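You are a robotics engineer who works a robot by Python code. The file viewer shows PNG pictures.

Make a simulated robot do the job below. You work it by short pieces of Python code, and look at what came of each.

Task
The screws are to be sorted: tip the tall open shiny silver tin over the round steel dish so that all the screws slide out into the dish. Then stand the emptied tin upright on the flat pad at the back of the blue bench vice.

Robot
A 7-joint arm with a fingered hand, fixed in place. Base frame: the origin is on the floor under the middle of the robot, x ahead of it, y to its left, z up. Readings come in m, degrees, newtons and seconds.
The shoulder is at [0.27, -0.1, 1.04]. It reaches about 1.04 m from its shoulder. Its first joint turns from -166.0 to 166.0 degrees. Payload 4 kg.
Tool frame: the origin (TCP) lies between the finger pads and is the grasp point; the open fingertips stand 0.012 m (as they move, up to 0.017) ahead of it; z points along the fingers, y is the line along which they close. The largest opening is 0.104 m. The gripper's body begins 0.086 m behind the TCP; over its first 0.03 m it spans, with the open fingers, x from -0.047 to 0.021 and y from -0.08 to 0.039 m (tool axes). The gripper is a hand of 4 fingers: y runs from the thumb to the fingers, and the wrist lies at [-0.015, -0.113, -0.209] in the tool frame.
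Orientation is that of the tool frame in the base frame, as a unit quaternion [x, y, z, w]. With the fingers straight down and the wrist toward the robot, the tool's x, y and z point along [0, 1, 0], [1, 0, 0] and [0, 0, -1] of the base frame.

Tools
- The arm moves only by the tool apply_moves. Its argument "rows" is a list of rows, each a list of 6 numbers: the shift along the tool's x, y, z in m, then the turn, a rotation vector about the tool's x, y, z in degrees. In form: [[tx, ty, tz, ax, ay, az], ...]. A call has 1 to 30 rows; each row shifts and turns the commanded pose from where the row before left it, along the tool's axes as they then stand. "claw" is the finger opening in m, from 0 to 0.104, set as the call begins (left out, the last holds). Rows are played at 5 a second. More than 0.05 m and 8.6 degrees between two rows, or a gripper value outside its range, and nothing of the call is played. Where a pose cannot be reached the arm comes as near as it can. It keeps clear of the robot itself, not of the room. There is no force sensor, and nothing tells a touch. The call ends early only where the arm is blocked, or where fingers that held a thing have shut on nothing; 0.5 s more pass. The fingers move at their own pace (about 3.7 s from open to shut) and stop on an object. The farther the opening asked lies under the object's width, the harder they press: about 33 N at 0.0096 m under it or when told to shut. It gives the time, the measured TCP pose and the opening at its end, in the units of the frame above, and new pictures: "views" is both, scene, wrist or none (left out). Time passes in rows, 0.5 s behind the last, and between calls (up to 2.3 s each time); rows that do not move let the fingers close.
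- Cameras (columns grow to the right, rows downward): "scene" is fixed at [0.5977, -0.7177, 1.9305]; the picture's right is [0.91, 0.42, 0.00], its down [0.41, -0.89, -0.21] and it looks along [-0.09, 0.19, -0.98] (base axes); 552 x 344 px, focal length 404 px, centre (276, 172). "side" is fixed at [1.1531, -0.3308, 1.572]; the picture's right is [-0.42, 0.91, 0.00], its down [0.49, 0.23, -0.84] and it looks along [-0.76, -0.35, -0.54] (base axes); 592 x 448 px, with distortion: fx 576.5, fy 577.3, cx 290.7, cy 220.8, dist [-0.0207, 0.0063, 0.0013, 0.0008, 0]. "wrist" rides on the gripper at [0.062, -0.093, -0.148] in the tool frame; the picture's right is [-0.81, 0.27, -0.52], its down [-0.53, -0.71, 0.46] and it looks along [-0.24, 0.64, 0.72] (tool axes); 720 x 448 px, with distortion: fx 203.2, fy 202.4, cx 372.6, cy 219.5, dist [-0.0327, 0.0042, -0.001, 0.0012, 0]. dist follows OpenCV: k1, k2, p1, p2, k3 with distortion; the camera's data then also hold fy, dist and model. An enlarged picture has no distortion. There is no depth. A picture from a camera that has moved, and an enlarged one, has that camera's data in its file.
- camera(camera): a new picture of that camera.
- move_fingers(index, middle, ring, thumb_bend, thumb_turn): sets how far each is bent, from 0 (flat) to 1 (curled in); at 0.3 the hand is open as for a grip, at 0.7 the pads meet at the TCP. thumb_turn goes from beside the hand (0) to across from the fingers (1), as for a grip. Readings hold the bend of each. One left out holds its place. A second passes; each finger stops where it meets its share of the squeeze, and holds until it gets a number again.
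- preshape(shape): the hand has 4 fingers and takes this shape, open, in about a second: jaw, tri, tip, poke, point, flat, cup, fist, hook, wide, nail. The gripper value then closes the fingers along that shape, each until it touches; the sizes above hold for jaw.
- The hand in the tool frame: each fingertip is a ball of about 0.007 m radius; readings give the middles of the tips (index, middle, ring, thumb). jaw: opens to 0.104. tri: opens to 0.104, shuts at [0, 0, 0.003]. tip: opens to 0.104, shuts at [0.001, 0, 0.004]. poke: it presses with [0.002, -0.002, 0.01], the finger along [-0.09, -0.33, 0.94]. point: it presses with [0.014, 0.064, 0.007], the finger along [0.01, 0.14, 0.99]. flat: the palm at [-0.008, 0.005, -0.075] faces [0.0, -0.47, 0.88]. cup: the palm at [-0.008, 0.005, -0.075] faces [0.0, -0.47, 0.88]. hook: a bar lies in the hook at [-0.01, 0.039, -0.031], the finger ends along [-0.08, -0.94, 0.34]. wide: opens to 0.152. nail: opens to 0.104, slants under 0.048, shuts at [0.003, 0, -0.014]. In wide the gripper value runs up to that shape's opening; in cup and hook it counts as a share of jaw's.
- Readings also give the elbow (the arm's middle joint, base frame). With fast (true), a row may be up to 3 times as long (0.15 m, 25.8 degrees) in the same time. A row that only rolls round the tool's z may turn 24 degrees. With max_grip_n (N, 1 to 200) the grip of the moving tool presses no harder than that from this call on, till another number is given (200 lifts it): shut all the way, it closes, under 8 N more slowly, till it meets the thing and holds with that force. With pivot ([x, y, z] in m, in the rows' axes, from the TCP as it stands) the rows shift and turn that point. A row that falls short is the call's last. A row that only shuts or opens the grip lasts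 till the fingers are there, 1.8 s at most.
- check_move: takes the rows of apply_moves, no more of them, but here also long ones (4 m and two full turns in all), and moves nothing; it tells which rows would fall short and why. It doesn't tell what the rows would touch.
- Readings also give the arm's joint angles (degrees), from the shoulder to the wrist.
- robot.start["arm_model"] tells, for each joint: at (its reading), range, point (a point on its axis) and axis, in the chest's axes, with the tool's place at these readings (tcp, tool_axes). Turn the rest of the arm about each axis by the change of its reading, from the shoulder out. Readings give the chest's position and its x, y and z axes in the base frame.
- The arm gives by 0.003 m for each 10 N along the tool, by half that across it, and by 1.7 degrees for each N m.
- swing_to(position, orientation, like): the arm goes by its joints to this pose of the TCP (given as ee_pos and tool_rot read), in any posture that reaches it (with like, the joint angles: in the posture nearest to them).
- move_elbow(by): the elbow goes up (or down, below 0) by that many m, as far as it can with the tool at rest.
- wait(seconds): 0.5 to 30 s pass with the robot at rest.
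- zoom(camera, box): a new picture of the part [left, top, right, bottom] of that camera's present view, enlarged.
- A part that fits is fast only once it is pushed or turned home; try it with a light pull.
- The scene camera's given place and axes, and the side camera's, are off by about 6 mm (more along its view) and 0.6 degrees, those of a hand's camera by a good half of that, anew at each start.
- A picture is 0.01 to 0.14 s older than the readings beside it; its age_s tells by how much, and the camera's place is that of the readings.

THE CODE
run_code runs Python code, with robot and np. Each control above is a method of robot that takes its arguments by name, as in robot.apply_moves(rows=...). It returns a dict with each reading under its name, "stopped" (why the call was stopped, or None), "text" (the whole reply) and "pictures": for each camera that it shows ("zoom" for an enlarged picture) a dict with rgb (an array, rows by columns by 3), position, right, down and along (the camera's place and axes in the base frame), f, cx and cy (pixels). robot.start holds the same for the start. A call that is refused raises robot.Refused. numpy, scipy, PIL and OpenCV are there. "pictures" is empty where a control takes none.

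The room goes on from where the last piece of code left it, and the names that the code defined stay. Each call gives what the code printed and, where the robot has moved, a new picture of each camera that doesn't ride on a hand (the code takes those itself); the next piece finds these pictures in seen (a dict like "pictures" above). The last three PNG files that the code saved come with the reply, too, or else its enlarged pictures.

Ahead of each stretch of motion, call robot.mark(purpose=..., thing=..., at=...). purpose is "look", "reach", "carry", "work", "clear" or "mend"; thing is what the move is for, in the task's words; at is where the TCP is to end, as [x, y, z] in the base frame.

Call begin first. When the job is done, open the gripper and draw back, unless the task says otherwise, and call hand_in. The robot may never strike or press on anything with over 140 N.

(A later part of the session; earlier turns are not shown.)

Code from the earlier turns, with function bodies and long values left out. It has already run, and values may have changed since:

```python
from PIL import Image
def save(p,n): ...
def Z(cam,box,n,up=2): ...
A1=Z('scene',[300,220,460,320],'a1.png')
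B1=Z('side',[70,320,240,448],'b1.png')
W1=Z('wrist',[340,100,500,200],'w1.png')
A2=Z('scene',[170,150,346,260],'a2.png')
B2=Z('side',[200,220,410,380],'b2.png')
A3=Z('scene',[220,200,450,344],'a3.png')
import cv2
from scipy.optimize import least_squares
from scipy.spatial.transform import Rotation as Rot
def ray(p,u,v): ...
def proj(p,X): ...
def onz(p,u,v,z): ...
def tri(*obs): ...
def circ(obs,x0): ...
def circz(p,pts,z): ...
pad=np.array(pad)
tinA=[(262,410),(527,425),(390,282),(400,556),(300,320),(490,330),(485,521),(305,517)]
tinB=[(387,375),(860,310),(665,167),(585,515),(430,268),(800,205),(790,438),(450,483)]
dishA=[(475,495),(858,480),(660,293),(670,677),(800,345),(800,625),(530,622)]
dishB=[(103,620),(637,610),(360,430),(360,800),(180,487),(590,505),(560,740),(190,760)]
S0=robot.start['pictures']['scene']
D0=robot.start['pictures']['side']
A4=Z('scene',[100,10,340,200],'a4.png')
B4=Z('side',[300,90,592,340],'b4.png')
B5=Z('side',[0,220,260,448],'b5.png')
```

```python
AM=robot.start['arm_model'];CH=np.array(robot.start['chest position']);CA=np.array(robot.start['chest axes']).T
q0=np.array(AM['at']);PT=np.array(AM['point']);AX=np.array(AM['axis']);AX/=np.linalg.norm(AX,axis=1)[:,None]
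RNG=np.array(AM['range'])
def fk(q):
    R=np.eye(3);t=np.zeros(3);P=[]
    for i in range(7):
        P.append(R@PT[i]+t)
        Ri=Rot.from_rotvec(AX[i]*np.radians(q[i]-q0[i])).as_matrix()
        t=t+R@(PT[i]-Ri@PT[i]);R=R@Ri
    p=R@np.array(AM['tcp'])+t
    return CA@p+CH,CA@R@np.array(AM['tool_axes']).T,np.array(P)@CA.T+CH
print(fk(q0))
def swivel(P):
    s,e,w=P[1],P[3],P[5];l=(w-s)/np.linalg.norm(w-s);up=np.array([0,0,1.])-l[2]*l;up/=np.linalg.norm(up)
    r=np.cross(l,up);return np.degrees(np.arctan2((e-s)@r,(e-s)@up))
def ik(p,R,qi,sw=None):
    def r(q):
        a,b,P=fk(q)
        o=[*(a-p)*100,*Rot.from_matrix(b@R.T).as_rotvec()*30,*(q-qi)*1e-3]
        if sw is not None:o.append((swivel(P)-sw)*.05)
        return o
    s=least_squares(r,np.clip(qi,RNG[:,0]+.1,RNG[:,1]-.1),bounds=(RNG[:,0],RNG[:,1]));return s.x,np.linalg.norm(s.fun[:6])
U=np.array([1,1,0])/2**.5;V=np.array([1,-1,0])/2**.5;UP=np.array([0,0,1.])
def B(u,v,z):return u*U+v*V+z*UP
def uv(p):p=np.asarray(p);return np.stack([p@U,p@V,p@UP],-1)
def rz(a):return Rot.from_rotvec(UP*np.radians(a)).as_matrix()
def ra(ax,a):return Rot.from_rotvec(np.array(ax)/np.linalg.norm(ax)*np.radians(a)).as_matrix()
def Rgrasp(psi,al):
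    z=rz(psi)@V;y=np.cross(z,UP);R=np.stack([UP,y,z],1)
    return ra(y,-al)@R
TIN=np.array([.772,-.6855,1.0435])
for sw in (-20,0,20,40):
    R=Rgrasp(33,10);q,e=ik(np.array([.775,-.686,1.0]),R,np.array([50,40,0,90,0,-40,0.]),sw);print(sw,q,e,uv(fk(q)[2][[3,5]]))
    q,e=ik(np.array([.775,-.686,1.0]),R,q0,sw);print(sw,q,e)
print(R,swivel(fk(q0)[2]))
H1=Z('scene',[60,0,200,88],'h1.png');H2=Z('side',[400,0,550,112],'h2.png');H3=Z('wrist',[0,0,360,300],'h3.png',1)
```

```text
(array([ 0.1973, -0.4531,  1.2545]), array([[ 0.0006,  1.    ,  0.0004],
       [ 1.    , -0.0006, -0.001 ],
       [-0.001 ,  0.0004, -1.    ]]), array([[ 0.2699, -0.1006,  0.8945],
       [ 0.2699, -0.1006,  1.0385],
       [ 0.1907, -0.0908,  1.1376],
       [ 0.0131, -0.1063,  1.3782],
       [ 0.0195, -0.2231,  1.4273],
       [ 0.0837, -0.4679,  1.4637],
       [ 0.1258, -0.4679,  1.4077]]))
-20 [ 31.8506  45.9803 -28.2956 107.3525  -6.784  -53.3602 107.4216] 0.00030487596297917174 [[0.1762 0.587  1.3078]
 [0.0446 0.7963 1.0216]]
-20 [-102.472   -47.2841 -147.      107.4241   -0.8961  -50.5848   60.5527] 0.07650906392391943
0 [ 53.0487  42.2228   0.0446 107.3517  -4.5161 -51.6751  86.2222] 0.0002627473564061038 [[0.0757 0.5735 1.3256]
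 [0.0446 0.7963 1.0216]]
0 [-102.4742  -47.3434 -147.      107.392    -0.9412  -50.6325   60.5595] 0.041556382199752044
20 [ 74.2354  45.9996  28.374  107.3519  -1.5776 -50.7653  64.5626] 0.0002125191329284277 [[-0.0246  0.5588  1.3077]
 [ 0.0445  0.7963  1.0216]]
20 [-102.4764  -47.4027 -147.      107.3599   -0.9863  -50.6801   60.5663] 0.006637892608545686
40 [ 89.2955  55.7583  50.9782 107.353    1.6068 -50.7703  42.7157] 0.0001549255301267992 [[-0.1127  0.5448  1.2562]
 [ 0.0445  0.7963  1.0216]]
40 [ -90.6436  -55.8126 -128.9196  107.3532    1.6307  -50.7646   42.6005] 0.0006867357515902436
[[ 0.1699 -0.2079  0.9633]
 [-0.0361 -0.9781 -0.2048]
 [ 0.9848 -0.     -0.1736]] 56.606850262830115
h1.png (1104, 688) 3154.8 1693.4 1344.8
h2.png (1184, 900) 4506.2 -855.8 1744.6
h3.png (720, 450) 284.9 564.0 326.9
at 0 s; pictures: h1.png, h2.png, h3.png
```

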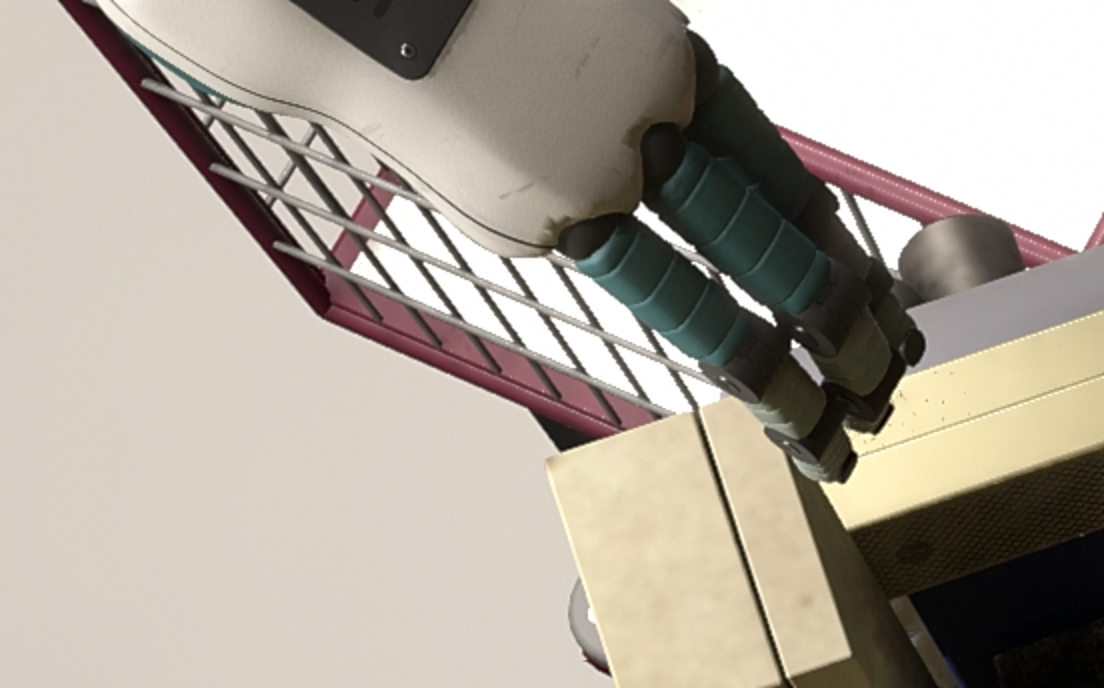

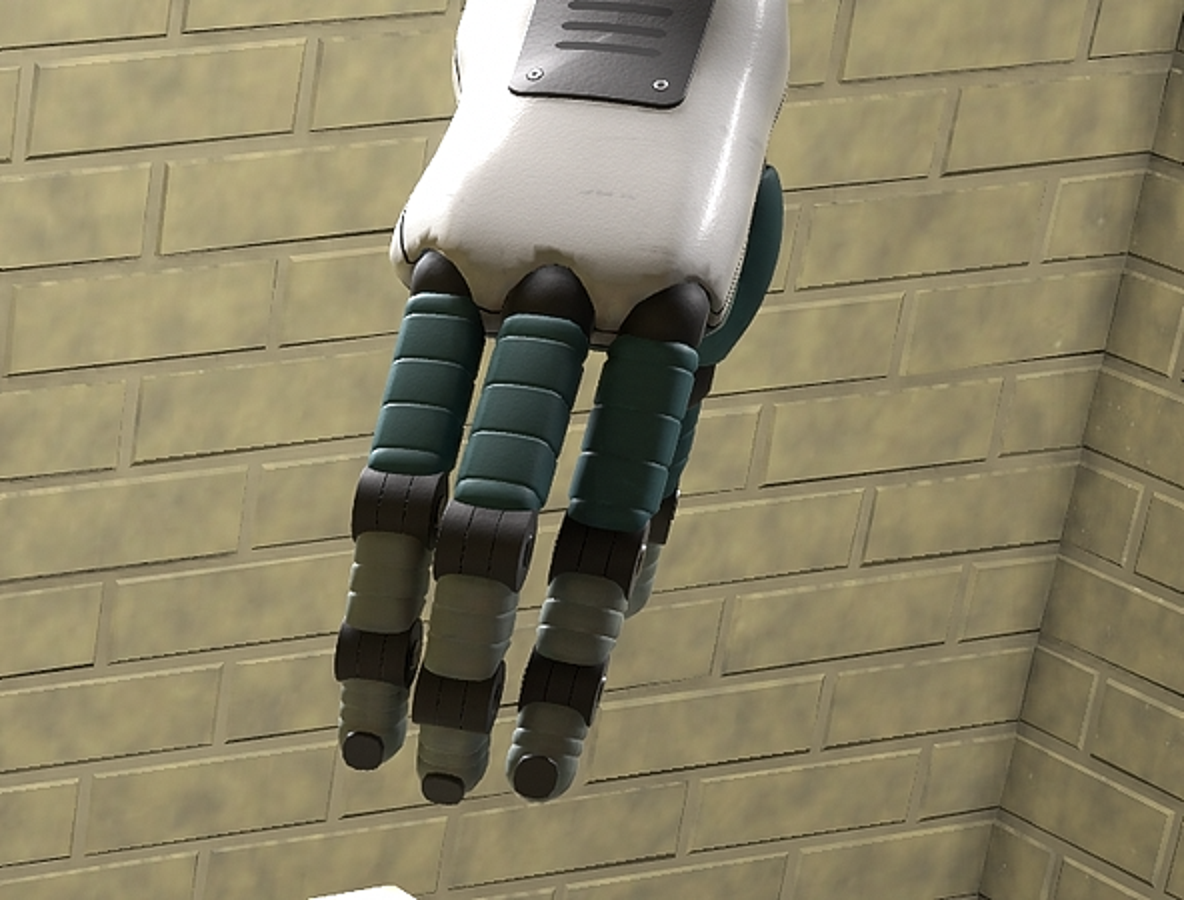

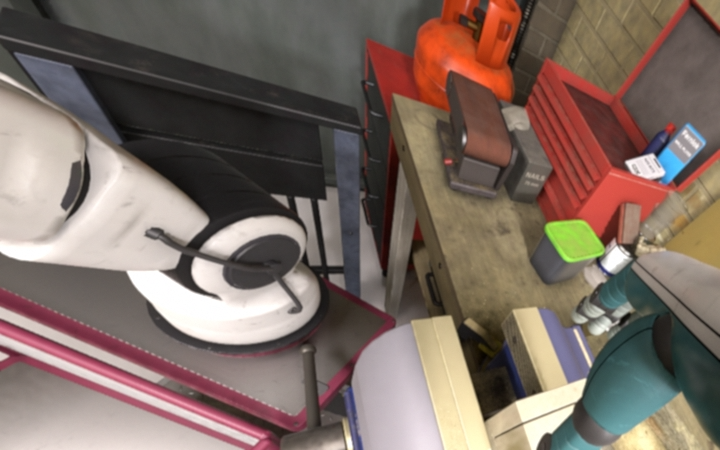

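```python
def sbox(P,lo,hi):
    lo=np.array(lo);hi=np.array(hi);d=np.abs(P-(lo+hi)/2)-(hi-lo)/2
    return np.linalg.norm(np.maximum(d,0),axis=1)+np.minimum(d.max(1),0)
def scyl(P,c,r,z):
    d=np.stack([np.linalg.norm(P[:,:2]-c,axis=1)-r,P[:,2]-z],1)
    return np.linalg.norm(np.maximum(d,0),axis=1)+np.minimum(d.max(1),0)
gb=uv([onz(S0,*u,1.022) for u in [(328,158),(366,137),(403,191),(365,215)]]);print(gb)
def sgreen(P):
    e1=gb[1]-gb[0];e2=gb[3]-gb[0];l1,l2=np.linalg.norm(e1),np.linalg.norm(e2)
    Q=np.stack([(P-gb[0])@e1/l1,(P-gb[0])@e2/l2,P[:,2]],1);return sbox(Q,[0,0,.8],[l1,l2,1.024])
DISH=np.array([.566,-.6476,.95])
OBS={'pad':lambda P:sbox(P,[-.16,.69,.958],[-.070,.835,1.024]),
'step':lambda P:sbox(P,[-.177,.56,.9],[-.053,.697,1.05]),
'slope':lambda P:sbox(P,[-.185,.56,.9],[-.046,.645,1.08]),
'jaw':lambda P:sbox(P,[-.192,.38,1.03],[-.039,.615,1.105]),
'wood':lambda P:sbox(P,[-.223,.457,.9],[-.167,.538,1.187]),
'green':sgreen,
'dish':lambda P:scyl(P,uv(DISH)[:2],.075,.951),
'jar':lambda P:scyl(P,[.061,1.123],.044,1.045),
'paint':lambda P:scyl(P,[.18,1.04],.044,1.02),
'glove':lambda P:np.minimum(sbox(P,[.132,1.008,1.0],[.19,1.14,1.066]),sbox(P,[.113,1.05,1.0],[.19,1.14,1.05])),
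'sand':lambda P:sbox(P,[.155,.965,1.0],[.27,1.05,1.1]),
'toolbox':lambda P:sbox(P,[.26,.85,.9],[.8,1.2,1.19]),
'spray':lambda P:scyl(P,[-.207,1.083],.031,1.075),
'red':lambda P:scyl(P,[-.082,1.114],.038,.932),
'table':lambda P:np.where(P[:,1]>.52,P[:,2]-.907,1),
'wall':lambda P:1.235-P[:,1]}
def seg(a,b,r,n=5):return [[*(np.array(a)+(np.array(b)-a)*t),r] for t in np.linspace(0,1,n)]
def hand(w):
    h=w/2+.007;S=[]
    for xt,xk in ((.006,.012),(-.011,-.011),(-.028,-.035)):
        S+=seg([xt,h,.004],[xt,h+.008,-.014],.009,3)+seg([xt,h+.008,-.014],[(xt+xk)/2,h+.006,-.04],.01,3)+seg([(xt+xk)/2,h+.006,-.04],[xk,.028,-.075],.012,4)
        S+=seg([xk*.85,.02,-.082],[xk*.7,-.04,-.125],.018,5)
    S+=seg([0,-h,.003],[0,-h-.002,-.03],.009,4)+seg([0,-h-.002,-.03],[.008,-.035,-.10],.014,5)
    S+=seg([-.015,-.06,-.138],[-.015,-.075,-.158],.038,2)+seg([-.015,-.09,-.178],[-.015,-.113,-.209],.048,2)
    S+=[[.062,-.097,-.155,.028]]
    return np.array(S)
OFF=np.zeros(3)   # true = measured + OFF
def clear(S,skip=()):
    P=uv(S[:,:3]-OFF);o={k:float((f(P)-S[:,3]).min()) for k,f in OBS.items() if k not in skip}
    return [(k,round(v,3)) for k,v in sorted(o.items(),key=lambda x:x[1])[:3]]
def place(S,p,R):return np.c_[S[:,:3]@R.T+p,S[:,3]]
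def arm(q):
    P=fk(q)[2];return np.array(seg(P[1],P[3],.06,9)+seg(P[3],P[4],.06,3)+seg(P[4],P[5],.047,7))
an=np.radians(np.arange(0,360,10))
TS=np.array([[r*np.cos(a),r*np.sin(a),z,0] for z,r in [(0,.041),(-.012,.044),(-.03,.044),(-.05,.044),(-.08,.044),(-.11,.044),(-.137,.044)] for a in an])
def grasp(psi,al,dep,fw=.007):
    R=Rgrasp(psi,al);return TIN-dep*UP+fw*(rz(psi)@V),R
def pourpose(G,daz,phi,th,lip):
    # daz: pour heading, deg left of V ; phi: lip azimuth left of tool z ; returns tin frame and tool pose
    pg,Rg=G;psi=np.degrees(np.arctan2(Rg[:,2]@U,Rg[:,2]@V))
    d=rz(daz)@V;M=ra(np.cross(UP,d),th);Rt=M@rz(daz-phi-psi)
    c=lip-M@d*.041
    return c,Rt,c+Rt@(pg-TIN),Rt@Rg
for psi in (28,33,38,43):
  for al in (0,6,12):
    G=grasp(psi,al,.05);print(psi,al,clear(place(hand(.115),*G)))
G=grasp(35,6,.05)
qg,e=ik(*G,np.array([50,40,0,90,0,-40,80.]),0)
for daz,phi in [(-125,-90),(-110,-80),(-100,-70),(-90,-60),(-70,-50),(-90,-90)]:
    print('---',daz,phi);q=qg.copy();d=rz(daz)@V
    for th,z in [(0,1.15),(45,1.06),(75,1.0),(90,.98),(105,.97),(120,.968),(135,.97),(145,.975)]:
        lip=DISH+B(.005,.01,0)-d*.025;lip[2]=z
        c,Rt,p,R=pourpose(G,daz,phi,th,lip);q,e=ik(p,R,q,0)
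        print(th,q.round(),round(e,2),'H',clear(place(hand(.087),p,R))[:2],'T',clear(place(TS,c,Rt))[:2],'A',clear(arm(q))[:1])
```

```text
[[0.108  0.7569 1.022 ]
 [0.2106 0.7407 1.022 ]
 [0.2395 0.8883 1.022 ]
 [0.1368 0.9086 1.022 ]]
28 0 [('green', -0.0), ('glove', 0.002), ('dish', 0.005)]
28 6 [('green', 0.0), ('glove', 0.002), ('paint', 0.012)]
28 12 [('green', -0.0), ('glove', 0.003), ('paint', 0.012)]
33 0 [('dish', -0.009), ('glove', 0.005), ('jar', 0.015)]
33 6 [('glove', 0.005), ('dish', 0.006), ('jar', 0.014)]
33 12 [('glove', 0.005), ('jar', 0.014), ('paint', 0.016)]
38 0 [('dish', -0.018), ('glove', 0.009), ('jar', 0.009)]
38 6 [('dish', -0.001), ('jar', 0.009), ('glove', 0.009)]
38 12 [('jar', 0.008), ('glove', 0.009), ('dish', 0.018)]
43 0 [('dish', -0.02), ('jar', 0.003), ('glove', 0.014)]
43 6 [('dish', -0.002), ('jar', 0.003), ('glove', 0.014)]
43 12 [('jar', 0.002), ('glove', 0.014), ('dish', 0.017)]
--- -125 -90
0 [ 36.  35.   0. 104.  87. -81.  45.] 0.0 H [('toolbox', 0.019), ('green', 0.032)] T [('pad', 0.057), ('dish', 0.062)] A [('toolbox', 0.02)]
45 [ 37.  31.   0. 105.  97. -55.  75.] 0.0 H [('green', 0.021), ('dish', 0.032)] T [('green', 0.033), ('dish', 0.046)] A [('toolbox', 0.034)]
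75 [ 41.  27.   0. 113.  85. -34. 107.] 0.0 H [('dish', 0.011), ('green', 0.017)] T [('green', 0.029), ('dish', 0.034)] A [('green', 0.067)]
90 [ 45.  25.   0. 117.  65. -25. 135.] 0.0 H [('dish', 0.002), ('green', 0.024)] T [('dish', 0.026), ('green', 0.031)] A [('green', 0.064)]
105 [ 54.  23.   5. 121.  35. -24. 172.] 0.02 H [('dish', 0.002), ('green', 0.036)] T [('dish', 0.019), ('green', 0.04)] A [('green', 0.069)]
120 [ 94.  31.  49. 124.  29. -34. 172.] 0.19 H [('step', 0.01), ('dish', 0.01)] T [('dish', 0.017), ('pad', 0.023)] A [('jaw', 0.063)]
135 [113.  45.  70. 127.  22. -41. 172.] 0.3 H [('step', -0.022), ('pad', 0.005)] T [('pad', 0.004), ('dish', 0.019)] A [('jaw', 0.012)]
145 [119.  56.  78. 129.  17. -44. 172.] 0.36 H [('step', -0.032), ('pad', -0.013)] T [('pad', -0.002), ('dish', 0.024)] A [('wood', -0.021)]
--- -110 -80
0 [ 35.  31.   0. 111.  83. -78.  49.] 0.0 H [('green', 0.032), ('toolbox', 0.046)] T [('pad', 0.053), ('dish', 0.062)] A [('green', 0.036)]
45 [ 38.  25.   0. 111.  99. -47.  66.] 0.0 H [('green', 0.026), ('dish', 0.035)] T [('green', 0.01), ('dish', 0.045)] A [('toolbox', 0.067)]
75 [ 45.  21.  -0. 116.  99. -20.  82.] 0.0 H [('dish', 0.013), ('green', 0.025)] T [('green', 0.006), ('dish', 0.034)] A [('green', 0.1)]
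90 [ 51.  20.   0. 118.  76.  -5. 111.] 0.0 H [('dish', 0.004), ('green', 0.034)] T [('green', 0.013), ('dish', 0.026)] A [('green', 0.105)]
105 [ 57.  20.  -0. 120. 120.  12.  72.] 0.0 H [('dish', 0.005), ('green', 0.045)] T [('dish', 0.019), ('green', 0.024)] A [('slope', 0.078)]
120 [ 63.  20.   0. 121. 113.  27.  85.] 0.0 H [('dish', 0.015), ('step', 0.025)] T [('dish', 0.017), ('pad', 0.018)] A [('slope', 0.041)]
135 [ 69.  22.   0. 122. 112.  42.  91.] 0.0 H [('step', -0.004), ('slope', 0.012)] T [('pad', 0.002), ('dish', 0.019)] A [('slope', 0.013)]
145 [ 72.  24.   0. 122. 112.  52.  95.] 0.0 H [('step', -0.013), ('pad', -0.008)] T [('pad', -0.003), ('dish', 0.024)] A [('slope', -0.005)]
--- -100 -70
0 [ 35.  30.   0. 113.  83. -79.  50.] 0.0 H [('green', 0.032), ('pad', 0.052)] T [('pad', 0.05), ('dish', 0.062)] A [('green', 0.036)]
45 [ 38.  22.   0. 112. 108. -45.  52.] 0.0 H [('green', 0.031), ('dish', 0.038)] T [('green', 0.001), ('dish', 0.044)] A [('toolbox', 0.078)]
75 [ 48.  19.   0. 114. 141. -19.  31.] 0.0 H [('dish', 0.016), ('green', 0.032)] T [('green', 0.0), ('dish', 0.033)] A [('jaw', 0.116)]
90 [ 74.  20.  24. 115. 164. -14.  10.] 0.06 H [('dish', 0.007), ('green', 0.042)] T [('green', 0.009), ('dish', 0.026)] A [('jaw', 0.102)]
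105 [105.  30.  55. 115. 164. -15.   8.] 0.17 H [('dish', 0.009), ('pad', 0.053)] T [('dish', 0.019), ('green', 0.019)] A [('jaw', 0.07)]
120 [119.  43.  71. 114. 164. -17.   7.] 0.28 H [('dish', 0.018), ('pad', 0.034)] T [('pad', 0.014), ('dish', 0.017)] A [('jaw', 0.043)]
135 [126.  57.  80. 112. 164. -20.   6.] 0.36 H [('pad', 0.015), ('dish', 0.031)] T [('pad', 0.0), ('dish', 0.019)] A [('wood', -0.017)]
145 [129.  66.  85. 111. 164. -22.   7.] 0.41 H [('pad', 0.006), ('step', 0.022)] T [('pad', -0.003), ('dish', 0.024)] A [('wood', -0.041)]
--- -90 -60
0 [ 34.  29.   0. 115.  83. -79.  51.] 0.0 H [('green', 0.032), ('pad', 0.052)] T [('pad', 0.046), ('dish', 0.062)] A [('green', 0.036)]
45 [ 39.  20.   0. 112. 116. -45.  39.] 0.0 H [('green', 0.037), ('dish', 0.04)] T [('green', -0.003), ('dish', 0.043)] A [('toolbox', 0.086)]
75 [ 51.  19.   1. 111. 164. -28.   0.] 0.0 H [('dish', 0.02), ('green', 0.04)] T [('green', -0.0), ('dish', 0.033)] A [('jaw', 0.114)]
90 [ 90.  25.  42. 109. 164. -31.  -1.] 0.1 H [('dish', 0.011), ('green', 0.052)] T [('green', 0.009), ('dish', 0.026)] A [('jaw', 0.085)]
105 [109.  36.  63. 107. 164. -35.  -2.] 0.2 H [('dish', 0.013), ('pad', 0.04)] T [('green', 0.018), ('dish', 0.019)] A [('jaw', 0.053)]
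120 [118.  50.  75. 103. 164. -41.  -2.] 0.28 H [('pad', 0.022), ('dish', 0.023)] T [('pad', 0.009), ('dish', 0.017)] A [('jaw', 0.024)]
135 [123.  64.  83.  99. 164. -47.  -1.] 0.34 H [('pad', 0.006), ('dish', 0.034)] T [('pad', -0.001), ('dish', 0.019)] A [('wood', -0.024)]
145 [124.  72.  88.  97. 164. -51.   1.] 0.38 H [('pad', -0.002), ('dish', 0.045)] T [('pad', -0.003), ('dish', 0.024)] A [('jaw', -0.018)]
--- -70 -50
0 [ 36.  24.   0. 125.  71. -74.  57.] 0.0 H [('green', 0.038), ('pad', 0.047)] T [('pad', 0.036), ('dish', 0.062)] A [('green', 0.049)]
45 [ 42.  15.   0. 118. 117. -37.  22.] 0.0 H [('dish', 0.043), ('pad', 0.045)] T [('green', -0.003), ('dish', 0.04)] A [('jaw', 0.123)]
75 [ 72.  18.  22. 110. 164. -38. -22.] 0.04 H [('dish', 0.022), ('pad', 0.046)] T [('green', -0.0), ('dish', 0.033)] A [('jaw', 0.106)]
90 [ 98.  29.  50. 103. 164. -49. -22.] 0.13 H [('dish', 0.015), ('pad', 0.037)] T [('green', 0.009), ('dish', 0.026)] A [('jaw', 0.072)]
105 [107.  42.  64.  96. 164. -60. -22.] 0.21 H [('dish', 0.017), ('pad', 0.019)] T [('pad', 0.014), ('green', 0.018)] A [('jaw', 0.038)]
120 [111.  55.  73.  87. 164. -72. -19.] 0.28 H [('pad', 0.006), ('dish', 0.026)] T [('pad', 0.002), ('dish', 0.017)] A [('jaw', -0.003)]
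135 [111.  68.  81.  79. 164. -83. -14.] 0.36 H [('pad', -0.003), ('dish', 0.038)] T [('pad', -0.003), ('dish', 0.019)] A [('wood', -0.054)]
145 [111.  76.  87.  73. 164. -89. -10.] 0.42 H [('pad', -0.007), ('dish', 0.048)] T [('pad', -0.005), ('dish', 0.024)] A [('jaw', -0.064)]
--- -90 -90
0 [ 44.  21.  -0. 131.  43. -64.  67.] 0.0 H [('pad', 0.044), ('green', 0.048)] T [('pad', 0.046), ('dish', 0.062)] A [('green', 0.073)]
45 [ 46.  17.   0. 130.  41. -32. 102.] 0.0 H [('dish', 0.032), ('green', 0.04)] T [('green', -0.003), ('dish', 0.043)] A [('green', 0.098)]
75 [ 55.  18.   0. 129.  -9. -20. 167.] 0.0 H [('dish', 0.008), ('green', 0.042)] T [('green', -0.0), ('dish', 0.033)] A [('jaw', 0.064)]
90 [ 93.  23.  39. 128. -14. -17. 172.] 0.11 H [('dish', 0.001), ('jaw', 0.032)] T [('green', 0.009), ('dish', 0.026)] A [('jaw', 0.034)]
105 [114.  35.  62. 126. -15. -12. 172.] 0.23 H [('dish', 0.002), ('slope', 0.01)] T [('green', 0.018), ('dish', 0.019)] A [('jaw', 0.012)]
120 [124.  48.  74. 123. -14.  -5. 172.] 0.35 H [('slope', -0.0), ('jaw', 0.006)] T [('pad', 0.009), ('dish', 0.017)] A [('wood', -0.002)]
135 [ 75.  26.   0. 121. 102.  56.  84.] 0.0 H [('slope', -0.012), ('pad', -0.004)] T [('pad', -0.001), ('dish', 0.019)] A [('slope', -0.011)]
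145 [ 77.  28.   0. 119. 101.  64.  92.] 0.0 H [('pad', -0.021), ('slope', -0.02)] T [('pad', -0.003), ('dish', 0.024)] A [('slope', -0.019)]
at 0 s; pictures: none, as the robot has not moved
```

```python
p=Z('scene',[310,252,402,309],'s1.png')
im=(255*(p['rgb']/255.)**.45).astype(np.uint8);Image.fromarray(im).save('s1.png')
G=grasp(35,10,.052)
qg,e=ik(*G,np.array([50,40,0,90,0,-40,80.]),0);print(qg)
Hd=hand(.087)
res=[]
for daz in list(range(-170,-80,15))+list(range(90,181,15))+[0,30,60]:
  d=rz(daz)@V;n=np.cross(UP,d)
  for phi in range(-105,76,15):
    best=None
    for lat in (-.02,-.01,0,.01,.02):
        mins=[]
        for th,z,bk in [(60,1.03,.03),(90,.98,.03),(105,.97,.03),(120,.968,.03),(135,.972,.03)]:
            lip=DISH+n*lat-d*bk;lip[2]=z
            c,Rt,p,R=pourpose(G,daz,phi,th,lip)
            mins+=[clear(place(Hd,p,R))[0][1],clear(place(TS,c,Rt))[0][1]]
        sc=min(mins)-abs(lat)*.3
        if best is None or sc>best[0]:best=(sc,lat,min(mins))
    if best[2]>.007:
        lat=best[1];q=qg.copy();Q=[];am=1
        yaw=(daz-phi-35+180)%360-180
        for t in (.33,.66):
            q,e=ik(np.array([.62,-.66,1.12]),rz(yaw*t)@G[1],q,0)
        for th,z in [(0,1.17),(30,1.1),(60,1.03),(90,.98),(105,.97),(120,.968),(135,.972)]:
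            lip=DISH+n*lat-d*.03;lip[2]=z
            c,Rt,p,R=pourpose(G,daz,phi,th,lip);q,e=ik(p,R,q,0);Q.append(q);am=min(am,clear(arm(q))[0][1])
        Q=np.array(Q)
        print(daz,phi,'yaw',yaw,'lat',lat,'clr',best[2],am,'q5',Q[[0,2,3,6],4].round(),'q6',Q[[0,2,3,6],5].round(),'q7',Q[[0,2,3,6],6].round())
```

```text
s1.png (1104, 688) 4842.2 -408.0 -958.0
[ 53.5772  43.5379  -0.0059 106.3446  -7.721  -52.1218  87.8523]
at 0 s; pictures: s1.png
```

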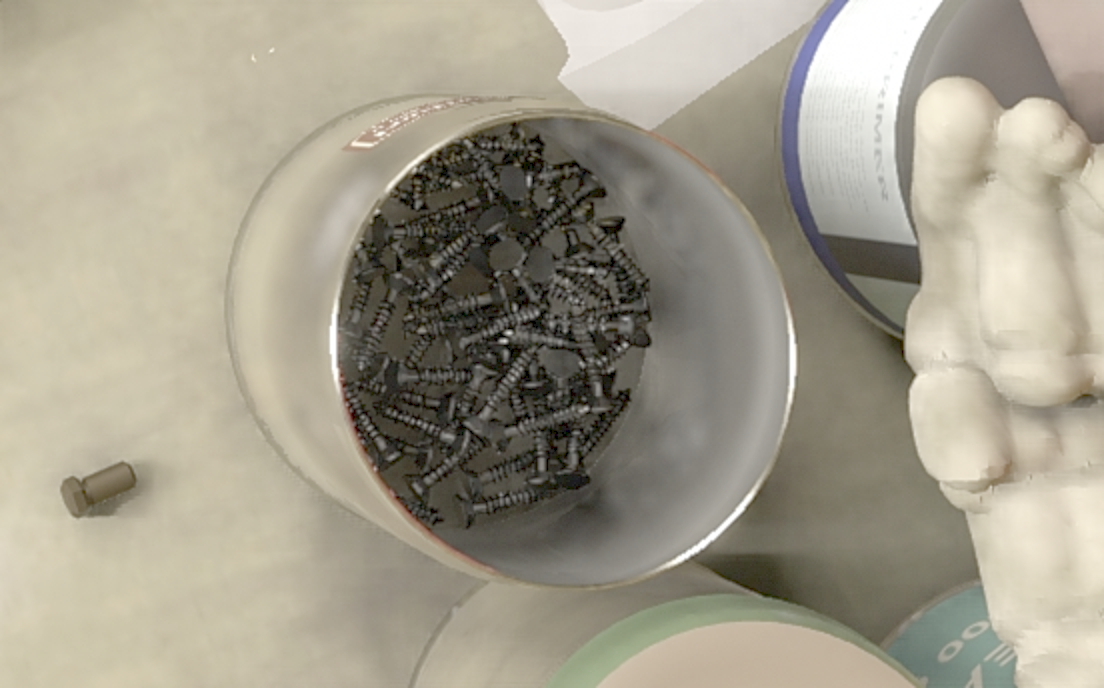

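```python
def evalp(G,daz,phi,lat,prof):
    d=rz(daz)@V;n=np.cross(UP,d);H=[];T=[]
    for th,z,bk in prof:
        lip=DISH+n*lat-d*bk;lip[2]=z
        c,Rt,p,R=pourpose(G,daz,phi,th,lip)
        H.append((*clear(place(Hd,p,R))[0][::-1],th));T.append((*clear(place(TS,c,Rt))[0][::-1],th))
    return min(H),min(T)
prof=[(60,1.04,.03),(90,.99,.03),(105,.978,.03),(120,.975,.03),(135,.985,.03)]
res=[]
for daz in range(-165,181,15):
  for phi in range(-105,106,15):
    bs=max(((min(h[0],t[0])-abs(lat)*.3,lat,h,t) for lat in (-.02,-.01,0,.01,.02) for h,t in [evalp(G,daz,phi,lat,prof)]))
    res.append((bs,daz,phi))
res.sort(reverse=True)
for (sc,lat,h,t),daz,phi in res[:40]:
    d=rz(daz)@V;n=np.cross(UP,d);q=qg.copy();Q=[];am=1
    yaw=(daz-phi-35+180)%360-180
    for s in (.33,.66):q,e=ik(np.array([.62,-.66,1.12]),rz(yaw*s)@G[1],q,0)
    for th,z in [(0,1.17),(30,1.1),(60,1.04),(90,.99),(105,.978),(120,.975),(135,.985)]:
        lip=DISH+n*lat-d*.03;lip[2]=z
        c,Rt,p,R=pourpose(G,daz,phi,th,lip);q,e=ik(p,R,q,0);Q.append(q);am=min(am,clear(arm(q))[0][1])
    Q=np.array(Q)
    print(daz,phi,'yaw',yaw,'lat',lat,h,t,am,'q5',Q[[0,3,6],4].round(),'q6',Q[[0,3,6],5].round(),'q7',Q[[0,3,6],6].round())
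```

```text
-150 -15 yaw -170 lat 0 (0.046, 'pad', 135) (0.019, 'pad', 135) -0.02 q5 [164. 164. 164.] q6 [-115.  -86.  -46.] q7 [13. 57. 39.]
-150 0 yaw 175 lat 0 (0.044, 'pad', 135) (0.019, 'pad', 135) 0.02 q5 [-164. -149. -120.] q6 [-115. -104.  -87.] q7 [  4.  39. -11.]
-150 15 yaw 160 lat 0 (0.042, 'pad', 135) (0.019, 'pad', 135) -0.035 q5 [-164. -146. -121.] q6 [-115. -115. -104.] q7 [151.  48.  -5.]
-150 30 yaw 145 lat 0 (0.037, 'spray', 90) (0.019, 'pad', 135) -0.052 q5 [-164. -153. -126.] q6 [-115. -115. -115.] q7 [160.  58.   5.]
-150 -30 yaw -155 lat 0 (0.036, 'dish', 105) (0.019, 'pad', 135) -0.011 q5 [164. 164. 164.] q6 [-115.  -71.  -27.] q7 [ 7. 56. 42.]
-150 -45 yaw -140 lat 0 (0.027, 'dish', 90) (0.019, 'pad', 135) -0.013 q5 [163. 164. 164.] q6 [-115.  -56.   -7.] q7 [ 4. 56. 48.]
-150 -60 yaw -125 lat 0 (0.019, 'step', 135) (0.019, 'pad', 135) -0.008 q5 [137. 159. 126.] q6 [-115.  -42.   21.] q7 [ 13.  61. 105.]
-135 15 yaw 175 lat 0 (0.044, 'pad', 135) (0.018, 'pad', 135) 0.009 q5 [-164. -164. -130.] q6 [-115. -115. -115.] q7 [ 9. 40. -5.]
-135 0 yaw -170 lat 0 (0.043, 'pad', 135) (0.018, 'pad', 135) -0.065 q5 [164. 164. 164.] q6 [-115. -109.  -83.] q7 [15. 48. 32.]
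-135 -15 yaw -155 lat 0 (0.041, 'pad', 135) (0.018, 'pad', 135) -0.035 q5 [164. 164. 164.] q6 [-115.  -90.  -63.] q7 [ 8. 44. 30.]
-135 -30 yaw -140 lat 0 (0.036, 'dish', 105) (0.018, 'pad', 135) -0.012 q5 [164. 164. 164.] q6 [-115.  -72.  -43.] q7 [ 4. 42. 30.]
-135 30 yaw 160 lat 0 (0.03, 'spray', 105) (0.018, 'pad', 135) -0.045 q5 [-164. -164. -156.] q6 [-115. -115. -115.] q7 [152.  51.  16.]
-135 -45 yaw -125 lat 0 (0.027, 'dish', 90) (0.018, 'pad', 135) -0.008 q5 [138. 164. 164.] q6 [-115.  -54.  -21.] q7 [15. 42. 32.]
-135 -60 yaw -110 lat 0 (0.021, 'dish', 90) (0.018, 'pad', 135) -0.007 q5 [112. 164. 100.] q6 [-113.  -35.   33.] q7 [ 27.  44. 118.]
-165 -15 yaw 175 lat 0 (0.039, 'step', 135) (0.016, 'pad', 135) 0.004 q5 [-164. -157. -108.] q6 [-115.  -82.  -56.] q7 [  0.  48. -14.]
-165 15 yaw 145 lat 0 (0.033, 'pad', 135) (0.016, 'pad', 135) -0.055 q5 [-164. -133. -114.] q6 [-115. -107.  -91.] q7 [160.  52.  -5.]
-165 -45 yaw -155 lat 0 (0.027, 'dish', 90) (0.016, 'pad', 135) -0.004 q5 [164. 164. 104.] q6 [-115.  -59.   20.] q7 [  7.  69. 138.]
-165 0 yaw 160 lat 0 (0.036, 'pad', 135) (0.015, 'pad', 135) -0.034 q5 [-164. -145. -112.] q6 [-115.  -95.  -74.] q7 [149.  48. -10.]
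-165 -30 yaw -170 lat 0 (0.035, 'step', 135) (0.015, 'pad', 135) 0.016 q5 [164. 164. 164.] q6 [-115.  -70.  -12.] q7 [12. 68. 56.]
-165 30 yaw 130 lat 0 (0.029, 'spray', 60) (0.015, 'pad', 135) -0.058 q5 [-164. -125. -112.] q6 [-115. -115. -107.] q7 [165.  60.   0.]
-165 -60 yaw -140 lat 0 (0.021, 'dish', 90) (0.015, 'pad', 135) -0.01 q5 [162. 156. 164.] q6 [-115.  -50.   15.] q7 [ 3. 77. 84.]
-165 60 yaw 100 lat 0 (0.015, 'spray', 60) (0.015, 'pad', 135) -0.084 q5 [-130. -124. -138.] q6 [-115. -115. -115.] q7 [165.  74.  28.]
-165 -75 yaw -125 lat 0 (0.015, 'dish', 90) (0.016, 'pad', 135) -0.008 q5 [135. 132.  55.] q6 [-115.  -48.  -53.] q7 [ 12.  96. 172.]
-120 15 yaw -170 lat 0 (0.042, 'pad', 135) (0.014, 'pad', 135) -0.086 q5 [164. 164. 164.] q6 [-115. -115. -115.] q7 [16. 44. 29.]
-120 0 yaw -155 lat 0 (0.04, 'pad', 135) (0.014, 'pad', 135) -0.077 q5 [164. 164. 164.] q6 [-115. -114. -100.] q7 [10. 35. 24.]
-120 -15 yaw -140 lat 0 (0.038, 'pad', 135) (0.014, 'pad', 135) -0.052 q5 [164. 164. 164.] q6 [-115.  -94.  -80.] q7 [ 5. 31. 21.]
-120 -30 yaw -125 lat 0 (0.035, 'pad', 135) (0.014, 'pad', 135) -0.025 q5 [137. 164. 164.] q6 [-115.  -74.  -59.] q7 [18. 29. 20.]
-120 -45 yaw -110 lat 0 (0.027, 'dish', 90) (0.014, 'pad', 135) -0.015 q5 [114. 164. 164.] q6 [-113.  -53.  -37.] q7 [29. 28. 19.]
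-120 -60 yaw -95 lat 0 (0.021, 'dish', 90) (0.014, 'pad', 135) -0.022 q5 [107. 164. 164.] q6 [-99. -32. -14.] q7 [33. 28. 21.]
-120 30 yaw 175 lat 0 (0.018, 'spray', 120) (0.014, 'pad', 135) -0.042 q5 [-164. -164. -164.] q6 [-115. -115. -115.] q7 [14. 36. 14.]
-150 -75 yaw -110 lat 0 (0.014, 'step', 135) (0.019, 'pad', 135) -0.007 q5 [111. 129. 164.] q6 [-112.  -36.   26.] q7 [25. 89. 80.]
180 -30 yaw 175 lat 0 (0.031, 'step', 135) (0.01, 'pad', 135) -0.008 q5 [-164. -164.  -86.] q6 [-115.  -68.  -24.] q7 [ -3.  63. -23.]
180 -15 yaw 160 lat 0 (0.027, 'step', 135) (0.01, 'pad', 135) -0.031 q5 [-164. -155.  -98.] q6 [-115.  -76.  -43.] q7 [146.  60. -14.]
180 -45 yaw -170 lat 0 (0.027, 'dish', 90) (0.01, 'pad', 135) 0.025 q5 [164. 164. 153.] q6 [-115.  -62.    8.] q7 [ 11.  82. 101.]
180 45 yaw 100 lat 0 (0.026, 'pad', 135) (0.01, 'pad', 135) -0.085 q5 [-133. -106. -104.] q6 [-115. -109. -110.] q7 [166.  59.   2.]
180 0 yaw 145 lat 0 (0.025, 'step', 135) (0.01, 'pad', 135) -0.059 q5 [-164. -143. -103.] q6 [-115.  -85.  -61.] q7 [160.  56. -10.]
180 30 yaw 115 lat 0 (0.023, 'pad', 135) (0.01, 'pad', 135) -0.064 q5 [-159. -118. -106.] q6 [-115. -102.  -95.] q7 [167.  56.  -3.]
180 -60 yaw -155 lat 0 (0.021, 'dish', 90) (0.01, 'pad', 135) 0.004 q5 [164. 155.  67.] q6 [-115.  -59.  -44.] q7 [  6.  89. 172.]
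180 15 yaw 130 lat 0 (0.019, 'pad', 135) (0.01, 'pad', 135) -0.059 q5 [-164. -130. -105.] q6 [-115.  -94.  -78.] q7 [165.  55.  -6.]
180 60 yaw 85 lat 0 (0.016, 'pad', 135) (0.01, 'pad', 135) -0.059 q5 [-103.  -93. -111.] q6 [-112. -115. -115.] q7 [160.  63.  12.]
at 0 s; pictures: none, as the robot has not moved
```

```python
prof=[(60,1.04,.025),(90,.99,.025),(105,.978,.025),(125,.974,.025),(142,.99,.025)]
for al in (6,12):
 G=grasp(34,al,.052);print('al',al)
 for daz in (90,105,120,135,150,165):
  for phi in (15,30,45,60):
    for lat in np.arange(0,.045,.004):
        h,t=evalp(G,daz,phi,lat,prof)
        if t[0]>=.010:break
    d=rz(daz)@V;n=np.cross(UP,d);q=qg.copy();Q=[];am=1
    yaw=(daz-phi-34+180)%360-180
    q,e=ik(np.array([.62,-.66,1.12]),rz(yaw*.5)@G[1],q,15)
    for th,z,bk in [(30,1.1,.03)]+prof:
        lip=DISH+n*lat-d*bk;lip[2]=z
        c,Rt,p,R=pourpose(G,daz,phi,th,lip);q,e=ik(p,R,q,15);Q.append(q);am=min(am,clear(arm(q))[0][1])
    Q=np.array(Q)
    print(daz,phi,'yaw',yaw,'lat %.3f'%lat,h,t,am,'q5',Q[[0,2,5],4].round(),'q6',Q[[0,2,5],5].round(),'q7',Q[[0,2,5],6].round())
```

```text
al 6
90 15 yaw 41 lat 0.044 (-0.025, 'pad', 90) (-0.033, 'pad', 90) 0.019 q5 [-111.  -78.   42.] q6 [-55.  -8. -50.] q7 [118.  46. -99.]
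90 30 yaw 26 lat 0.044 (-0.035, 'pad', 105) (-0.033, 'pad', 125) -0.019 q5 [-87. -38.  13.] q6 [-48. -28. -54.] q7 [ 99.   5. -79.]
90 45 yaw 11 lat 0.044 (-0.068, 'jaw', 125) (-0.033, 'pad', 90) -0.067 q5 [-59. -35. -14.] q6 [-50. -52. -64.] q7 [ 76.  -2. -65.]
90 60 yaw -4 lat 0.044 (-0.074, 'jaw', 60) (-0.033, 'pad', 125) -0.08 q5 [-34. -35. -36.] q6 [-60. -74. -76.] q7 [ 58.  -6. -58.]
105 15 yaw 56 lat 0.044 (-0.02, 'pad', 105) (-0.033, 'pad', 105) 0.014 q5 [-122. -114.   14.] q6 [-70. -22. -39.] q7 [125.  71. -86.]
105 30 yaw 41 lat 0.044 (-0.029, 'jaw', 142) (-0.032, 'pad', 125) -0.028 q5 [-105.  -77.  -18.] q6 [-60. -34. -48.] q7 [111.  32. -64.]
105 45 yaw 26 lat 0.044 (-0.063, 'jaw', 142) (-0.033, 'pad', 105) -0.062 q5 [-83. -62. -42.] q6 [-55. -52. -60.] q7 [ 93.  16. -51.]
105 60 yaw 11 lat 0.044 (-0.077, 'step', 125) (-0.032, 'pad', 125) -0.077 q5 [-58. -57. -60.] q6 [-58. -71. -74.] q7 [ 74.   8. -45.]
120 15 yaw 71 lat 0.044 (-0.021, 'slope', 142) (-0.031, 'pad', 125) -0.007 q5 [-128. -126.  -23.] q6 [-87. -37. -33.] q7 [129.  73. -63.]
120 30 yaw 56 lat 0.044 (-0.038, 'step', 142) (-0.033, 'pad', 125) -0.028 q5 [-116. -101.  -51.] q6 [-74. -45. -47.] q7 [119.  48. -44.]
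120 45 yaw 41 lat 0.044 (-0.064, 'step', 142) (-0.031, 'pad', 125) -0.05 q5 [-99. -85. -68.] q6 [-66. -58. -62.] q7 [106.  32. -36.]
120 60 yaw 26 lat 0.044 (-0.051, 'step', 142) (-0.033, 'pad', 125) -0.037 q5 [-79. -76. -79.] q6 [-63. -73. -77.] q7 [ 90.  23. -31.]
135 15 yaw 86 lat 0.044 (-0.016, 'slope', 142) (-0.027, 'pad', 125) -0.047 q5 [-130. -133.  -62.] q6 [-107.  -52.  -36.] q7 [137.  71. -37.]
135 30 yaw 71 lat 0.044 (-0.038, 'step', 142) (-0.027, 'pad', 125) -0.022 q5 [-122. -115.  -78.] q6 [-90. -58. -53.] q7 [127.  56. -27.]
135 45 yaw 56 lat 0.044 (-0.031, 'step', 142) (-0.027, 'pad', 125) -0.015 q5 [-110. -101.  -88.] q6 [-78. -68. -69.] q7 [116.  44. -22.]
135 60 yaw 41 lat 0.044 (-0.009, 'pad', 125) (-0.027, 'pad', 125) -0.021 q5 [-94. -90. -94.] q6 [-71. -80. -85.] q7 [104.  36. -19.]
150 15 yaw 101 lat 0.044 (-0.015, 'step', 142) (-0.017, 'pad', 125) -0.061 q5 [-143. -139.  -89.] q6 [-115.  -68.  -46.] q7 [138.  69. -20.]
150 30 yaw 86 lat 0.044 (-0.016, 'step', 142) (-0.016, 'pad', 125) -0.086 q5 [-112. -124.  -97.] q6 [-113.  -73.  -63.] q7 [142.  60. -15.]
150 45 yaw 71 lat 0.044 (-0.001, 'pad', 125) (-0.017, 'pad', 125) -0.039 q5 [-116. -111. -102.] q6 [-94. -81. -80.] q7 [126.  53. -12.]
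150 60 yaw 56 lat 0.044 (0.001, 'pad', 142) (-0.016, 'pad', 125) -0.027 q5 [-104. -100. -105.] q6 [-83. -90. -95.] q7 [115.  48.  -8.]
165 15 yaw 116 lat 0.044 (-0.002, 'step', 142) (-0.006, 'pad', 142) -0.061 q5 [-162. -143. -107.] q6 [-115.  -83.  -58.] q7 [134.  67. -10.]
165 30 yaw 101 lat 0.044 (0.02, 'pad', 125) (-0.006, 'pad', 142) -0.078 q5 [-137. -130. -111.] q6 [-115.  -89.  -76.] q7 [138.  63.  -7.]
165 45 yaw 86 lat 0.044 (0.017, 'pad', 142) (-0.006, 'pad', 142) -0.092 q5 [-103. -117. -112.] q6 [-113.  -96.  -92.] q7 [142.  61.  -3.]
165 60 yaw 71 lat 0.044 (0.016, 'pad', 142) (-0.006, 'pad', 142) -0.047 q5 [-109. -105. -111.] q6 [ -97. -102. -108.] q7 [127.  60.   1.]
al 12
90 15 yaw 41 lat 0.044 (-0.025, 'pad', 90) (-0.033, 'pad', 90) 0.029 q5 [-114.  -20.   41.] q6 [-51.  -6. -58.] q7 [ 118.  -13. -100.]
90 30 yaw 26 lat 0.044 (-0.034, 'pad', 90) (-0.033, 'pad', 125) -0.017 q5 [-88. -23.  14.] q6 [-43. -29. -63.] q7 [ 98. -12. -83.]
90 45 yaw 11 lat 0.044 (-0.07, 'jaw', 105) (-0.033, 'pad', 90) -0.069 q5 [-57. -25. -10.] q6 [-44. -53. -72.] q7 [ 72. -12. -71.]
90 60 yaw -4 lat 0.044 (-0.079, 'jaw', 60) (-0.033, 'pad', 125) -0.083 q5 [-29. -27. -32.] q6 [-54. -77. -83.] q7 [ 53. -12. -64.]
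105 15 yaw 56 lat 0.044 (-0.019, 'pad', 105) (-0.033, 'pad', 105) 0.01 q5 [-124. -103.   15.] q6 [-66. -16. -48.] q7 [123.  57. -90.]
105 30 yaw 41 lat 0.044 (-0.047, 'jaw', 142) (-0.032, 'pad', 125) -0.046 q5 [-107.  -64.  -14.] q6 [-55. -31. -55.] q7 [110.  17. -71.]
105 45 yaw 26 lat 0.044 (-0.072, 'jaw', 142) (-0.033, 'pad', 105) -0.072 q5 [-83. -53. -37.] q6 [-50. -51. -67.] q7 [ 91.   6. -59.]
105 60 yaw 11 lat 0.044 (-0.086, 'slope', 125) (-0.032, 'pad', 125) -0.085 q5 [-56. -50. -55.] q6 [-53. -72. -79.] q7 [ 70.   1. -52.]
120 15 yaw 71 lat 0.044 (-0.021, 'step', 142) (-0.031, 'pad', 125) -0.017 q5 [-131. -120.  -18.] q6 [-82. -31. -41.] q7 [126.  64. -72.]
120 30 yaw 56 lat 0.044 (-0.055, 'step', 142) (-0.033, 'pad', 125) -0.046 q5 [-118.  -92.  -44.] q6 [-69. -41. -53.] q7 [117.  37. -54.]
120 45 yaw 41 lat 0.044 (-0.071, 'step', 142) (-0.031, 'pad', 125) -0.055 q5 [-100.  -78.  -62.] q6 [-60. -56. -67.] q7 [104.  23. -45.]
120 60 yaw 26 lat 0.044 (-0.057, 'step', 125) (-0.033, 'pad', 125) -0.044 q5 [-78. -70. -75.] q6 [-57. -72. -80.] q7 [ 87.  15. -39.]
135 15 yaw 86 lat 0.044 (-0.032, 'step', 142) (-0.027, 'pad', 125) -0.029 q5 [-134. -129.  -52.] q6 [-102.  -46.  -41.] q7 [131.  64. -50.]
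135 30 yaw 71 lat 0.044 (-0.055, 'step', 142) (-0.027, 'pad', 125) -0.036 q5 [-125. -110.  -71.] q6 [-85. -53. -56.] q7 [123.  47. -38.]
135 45 yaw 56 lat 0.044 (-0.038, 'step', 142) (-0.027, 'pad', 125) -0.03 q5 [-112.  -96.  -82.] q6 [-74. -64. -72.] q7 [114.  36. -31.]
135 60 yaw 41 lat 0.044 (-0.016, 'step', 105) (-0.027, 'pad', 125) -0.024 q5 [-95. -85. -90.] q6 [-66. -77. -87.] q7 [101.  29. -26.]
150 15 yaw 101 lat 0.044 (-0.032, 'step', 142) (-0.017, 'pad', 125) -0.059 q5 [-140. -136.  -81.] q6 [-115.  -61.  -48.] q7 [134.  63. -32.]
150 30 yaw 86 lat 0.044 (-0.021, 'step', 142) (-0.016, 'pad', 125) -0.059 q5 [-126. -120.  -91.] q6 [-106.  -68.  -65.] q7 [133.  53. -24.]
150 45 yaw 71 lat 0.044 (-0.005, 'pad', 125) (-0.017, 'pad', 125) -0.024 q5 [-118. -108.  -97.] q6 [-89. -76. -81.] q7 [122.  46. -19.]
150 60 yaw 56 lat 0.044 (-0.004, 'pad', 142) (-0.016, 'pad', 125) -0.019 q5 [-106.  -97. -101.] q6 [-78. -86. -96.] q7 [112.  42. -15.]
165 15 yaw 116 lat 0.044 (-0.009, 'step', 142) (-0.006, 'pad', 142) -0.06 q5 [-159. -140. -100.] q6 [-115.  -76.  -59.] q7 [128.  61. -20.]
165 30 yaw 101 lat 0.044 (0.014, 'pad', 125) (-0.006, 'pad', 142) -0.072 q5 [-132. -127. -105.] q6 [-115.  -83.  -76.] q7 [134.  56. -15.]
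165 45 yaw 86 lat 0.044 (0.011, 'pad', 125) (-0.006, 'pad', 142) -0.087 q5 [-111. -115. -108.] q6 [-111.  -90.  -92.] q7 [138.  54. -10.]
165 60 yaw 71 lat 0.044 (0.01, 'pad', 142) (-0.006, 'pad', 142) -0.046 q5 [-112. -104. -107.] q6 [ -92.  -98. -108.] q7 [122.  53.  -5.]
at 0 s; pictures: none, as the robot has not moved
```

```python
for al in (6,12):
 G=grasp(34,al,.052);print('al',al)
 for daz in (75,90,105,120,135,150,165):
  for phi in (0,15,30,45,60,75):
    for lat in -np.arange(0,.045,.004):
        h,t=evalp(G,daz,phi,lat,prof)
        if t[0]>=.010:break
    if h[0]<-.005:continue
    d=rz(daz)@V;n=np.cross(UP,d);q=qg.copy();Q=[];am=1
    yaw=(daz-phi-34+180)%360-180
    q,e=ik(np.array([.62,-.66,1.12]),rz(yaw*.5)@G[1],q,15)
    for th,z,bk in prof:
        lip=DISH+n*lat-d*bk;lip[2]=z
        c,Rt,p,R=pourpose(G,daz,phi,th,lip);q,e=ik(p,R,q,15);Q.append(q);am=min(am,clear(arm(q))[0][1])
    Q=np.array(Q)
    print(daz,phi,'yaw',yaw,'lat %.3f'%lat,h,t,am,'q5',Q[[0,1,4],4].round(),'q6',Q[[0,1,4],5].round(),'q7',Q[[0,1,4],6].round())
```

```text
al 6
90 0 yaw 56 lat -0.032 (-0.004, 'pad', 90) (0.011, 'pad', 105) 0.046 q5 [-147. -164. -107.] q6 [-46. -23.  53.] q7 [135. 140.  55.]
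90 15 yaw 41 lat -0.032 (-0.004, 'pad', 90) (0.011, 'pad', 105) 0.056 q5 [-121. -109. -134.] q6 [-32.  -5.  47.] q7 [110.  80.  76.]
105 0 yaw 71 lat -0.028 (0.006, 'pad', 125) (0.01, 'pad', 125) 0.03 q5 [-149. -164. -123.] q6 [-60. -30.  40.] q7 [128. 125.  60.]
105 15 yaw 56 lat -0.028 (0.004, 'pad', 105) (0.01, 'pad', 125) 0.04 q5 [-129. -122.   22.] q6 [-47. -20. -37.] q7 [111.  82. -92.]
105 30 yaw 41 lat -0.028 (-0.005, 'pad', 125) (0.01, 'pad', 125) 0.007 q5 [-100.  -74.  -11.] q6 [-42. -29. -44.] q7 [ 85.  34. -67.]
120 0 yaw 86 lat -0.028 (0.019, 'pad', 125) (0.01, 'pad', 142) 0.013 q5 [-150. -160. -147.] q6 [-75. -39.  28.] q7 [122. 110.  71.]
120 15 yaw 71 lat -0.028 (0.011, 'pad', 125) (0.011, 'pad', 142) 0.021 q5 [-135. -128.  -12.] q6 [-63. -34. -31.] q7 [110.  80. -70.]
135 0 yaw 101 lat -0.028 (0.026, 'pad', 125) (0.012, 'pad', 142) -0.005 q5 [-152. -156. -164.] q6 [-92. -50.  21.] q7 [118.  96.  70.]
150 0 yaw 116 lat -0.028 (0.005, 'step', 142) (0.01, 'pad', 142) -0.039 q5 [-133. -155.  -58.] q6 [-111.  -61.  -23.] q7 [113.  85. -40.]
165 0 yaw 131 lat -0.032 (0.007, 'step', 142) (0.011, 'pad', 142) -0.028 q5 [-155. -156.  -89.] q6 [-115.  -72.  -34.] q7 [105.  76. -20.]
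165 15 yaw 116 lat -0.032 (0.004, 'step', 142) (0.011, 'pad', 142) -0.053 q5 [-125. -141.  -99.] q6 [-114.  -76.  -52.] q7 [108.  68. -14.]
165 60 yaw 71 lat -0.032 (0.0, 'pad', 125) (0.011, 'pad', 142) -0.026 q5 [-104. -103. -108.] q6 [ -92.  -96. -102.] q7 [89. 55. -3.]
al 12
90 0 yaw 56 lat -0.032 (-0.004, 'pad', 90) (0.011, 'pad', 105) 0.051 q5 [-153. -164. -112.] q6 [-42. -20.  58.] q7 [137. 139.  56.]
90 15 yaw 41 lat -0.032 (-0.005, 'pad', 105) (0.011, 'pad', 105) 0.061 q5 [-124. -150. -136.] q6 [-26.   3.  55.] q7 [111. 118.  75.]
105 0 yaw 71 lat -0.028 (0.006, 'pad', 125) (0.01, 'pad', 125) 0.038 q5 [-152. -164. -128.] q6 [-55. -24.  47.] q7 [127. 123.  62.]
105 15 yaw 56 lat -0.028 (0.003, 'pad', 105) (0.01, 'pad', 125) 0.047 q5 [-131. -113. -159.] q6 [-41. -13.  46.] q7 [109.  71.  86.]
120 0 yaw 86 lat -0.028 (0.018, 'pad', 125) (0.01, 'pad', 142) 0.023 q5 [-153. -162. -151.] q6 [-69. -32.  36.] q7 [120. 109.  73.]
120 15 yaw 71 lat -0.028 (0.009, 'pad', 125) (0.011, 'pad', 142) 0.024 q5 [-136. -123.   -8.] q6 [-56. -27. -39.] q7 [107.  71. -78.]
135 0 yaw 101 lat -0.028 (0.02, 'step', 142) (0.012, 'pad', 142) 0.011 q5 [-154. -156. -164.] q6 [-84. -42.  30.] q7 [113.  92.  64.]
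at 0 s; pictures: none, as the robot has not moved
```

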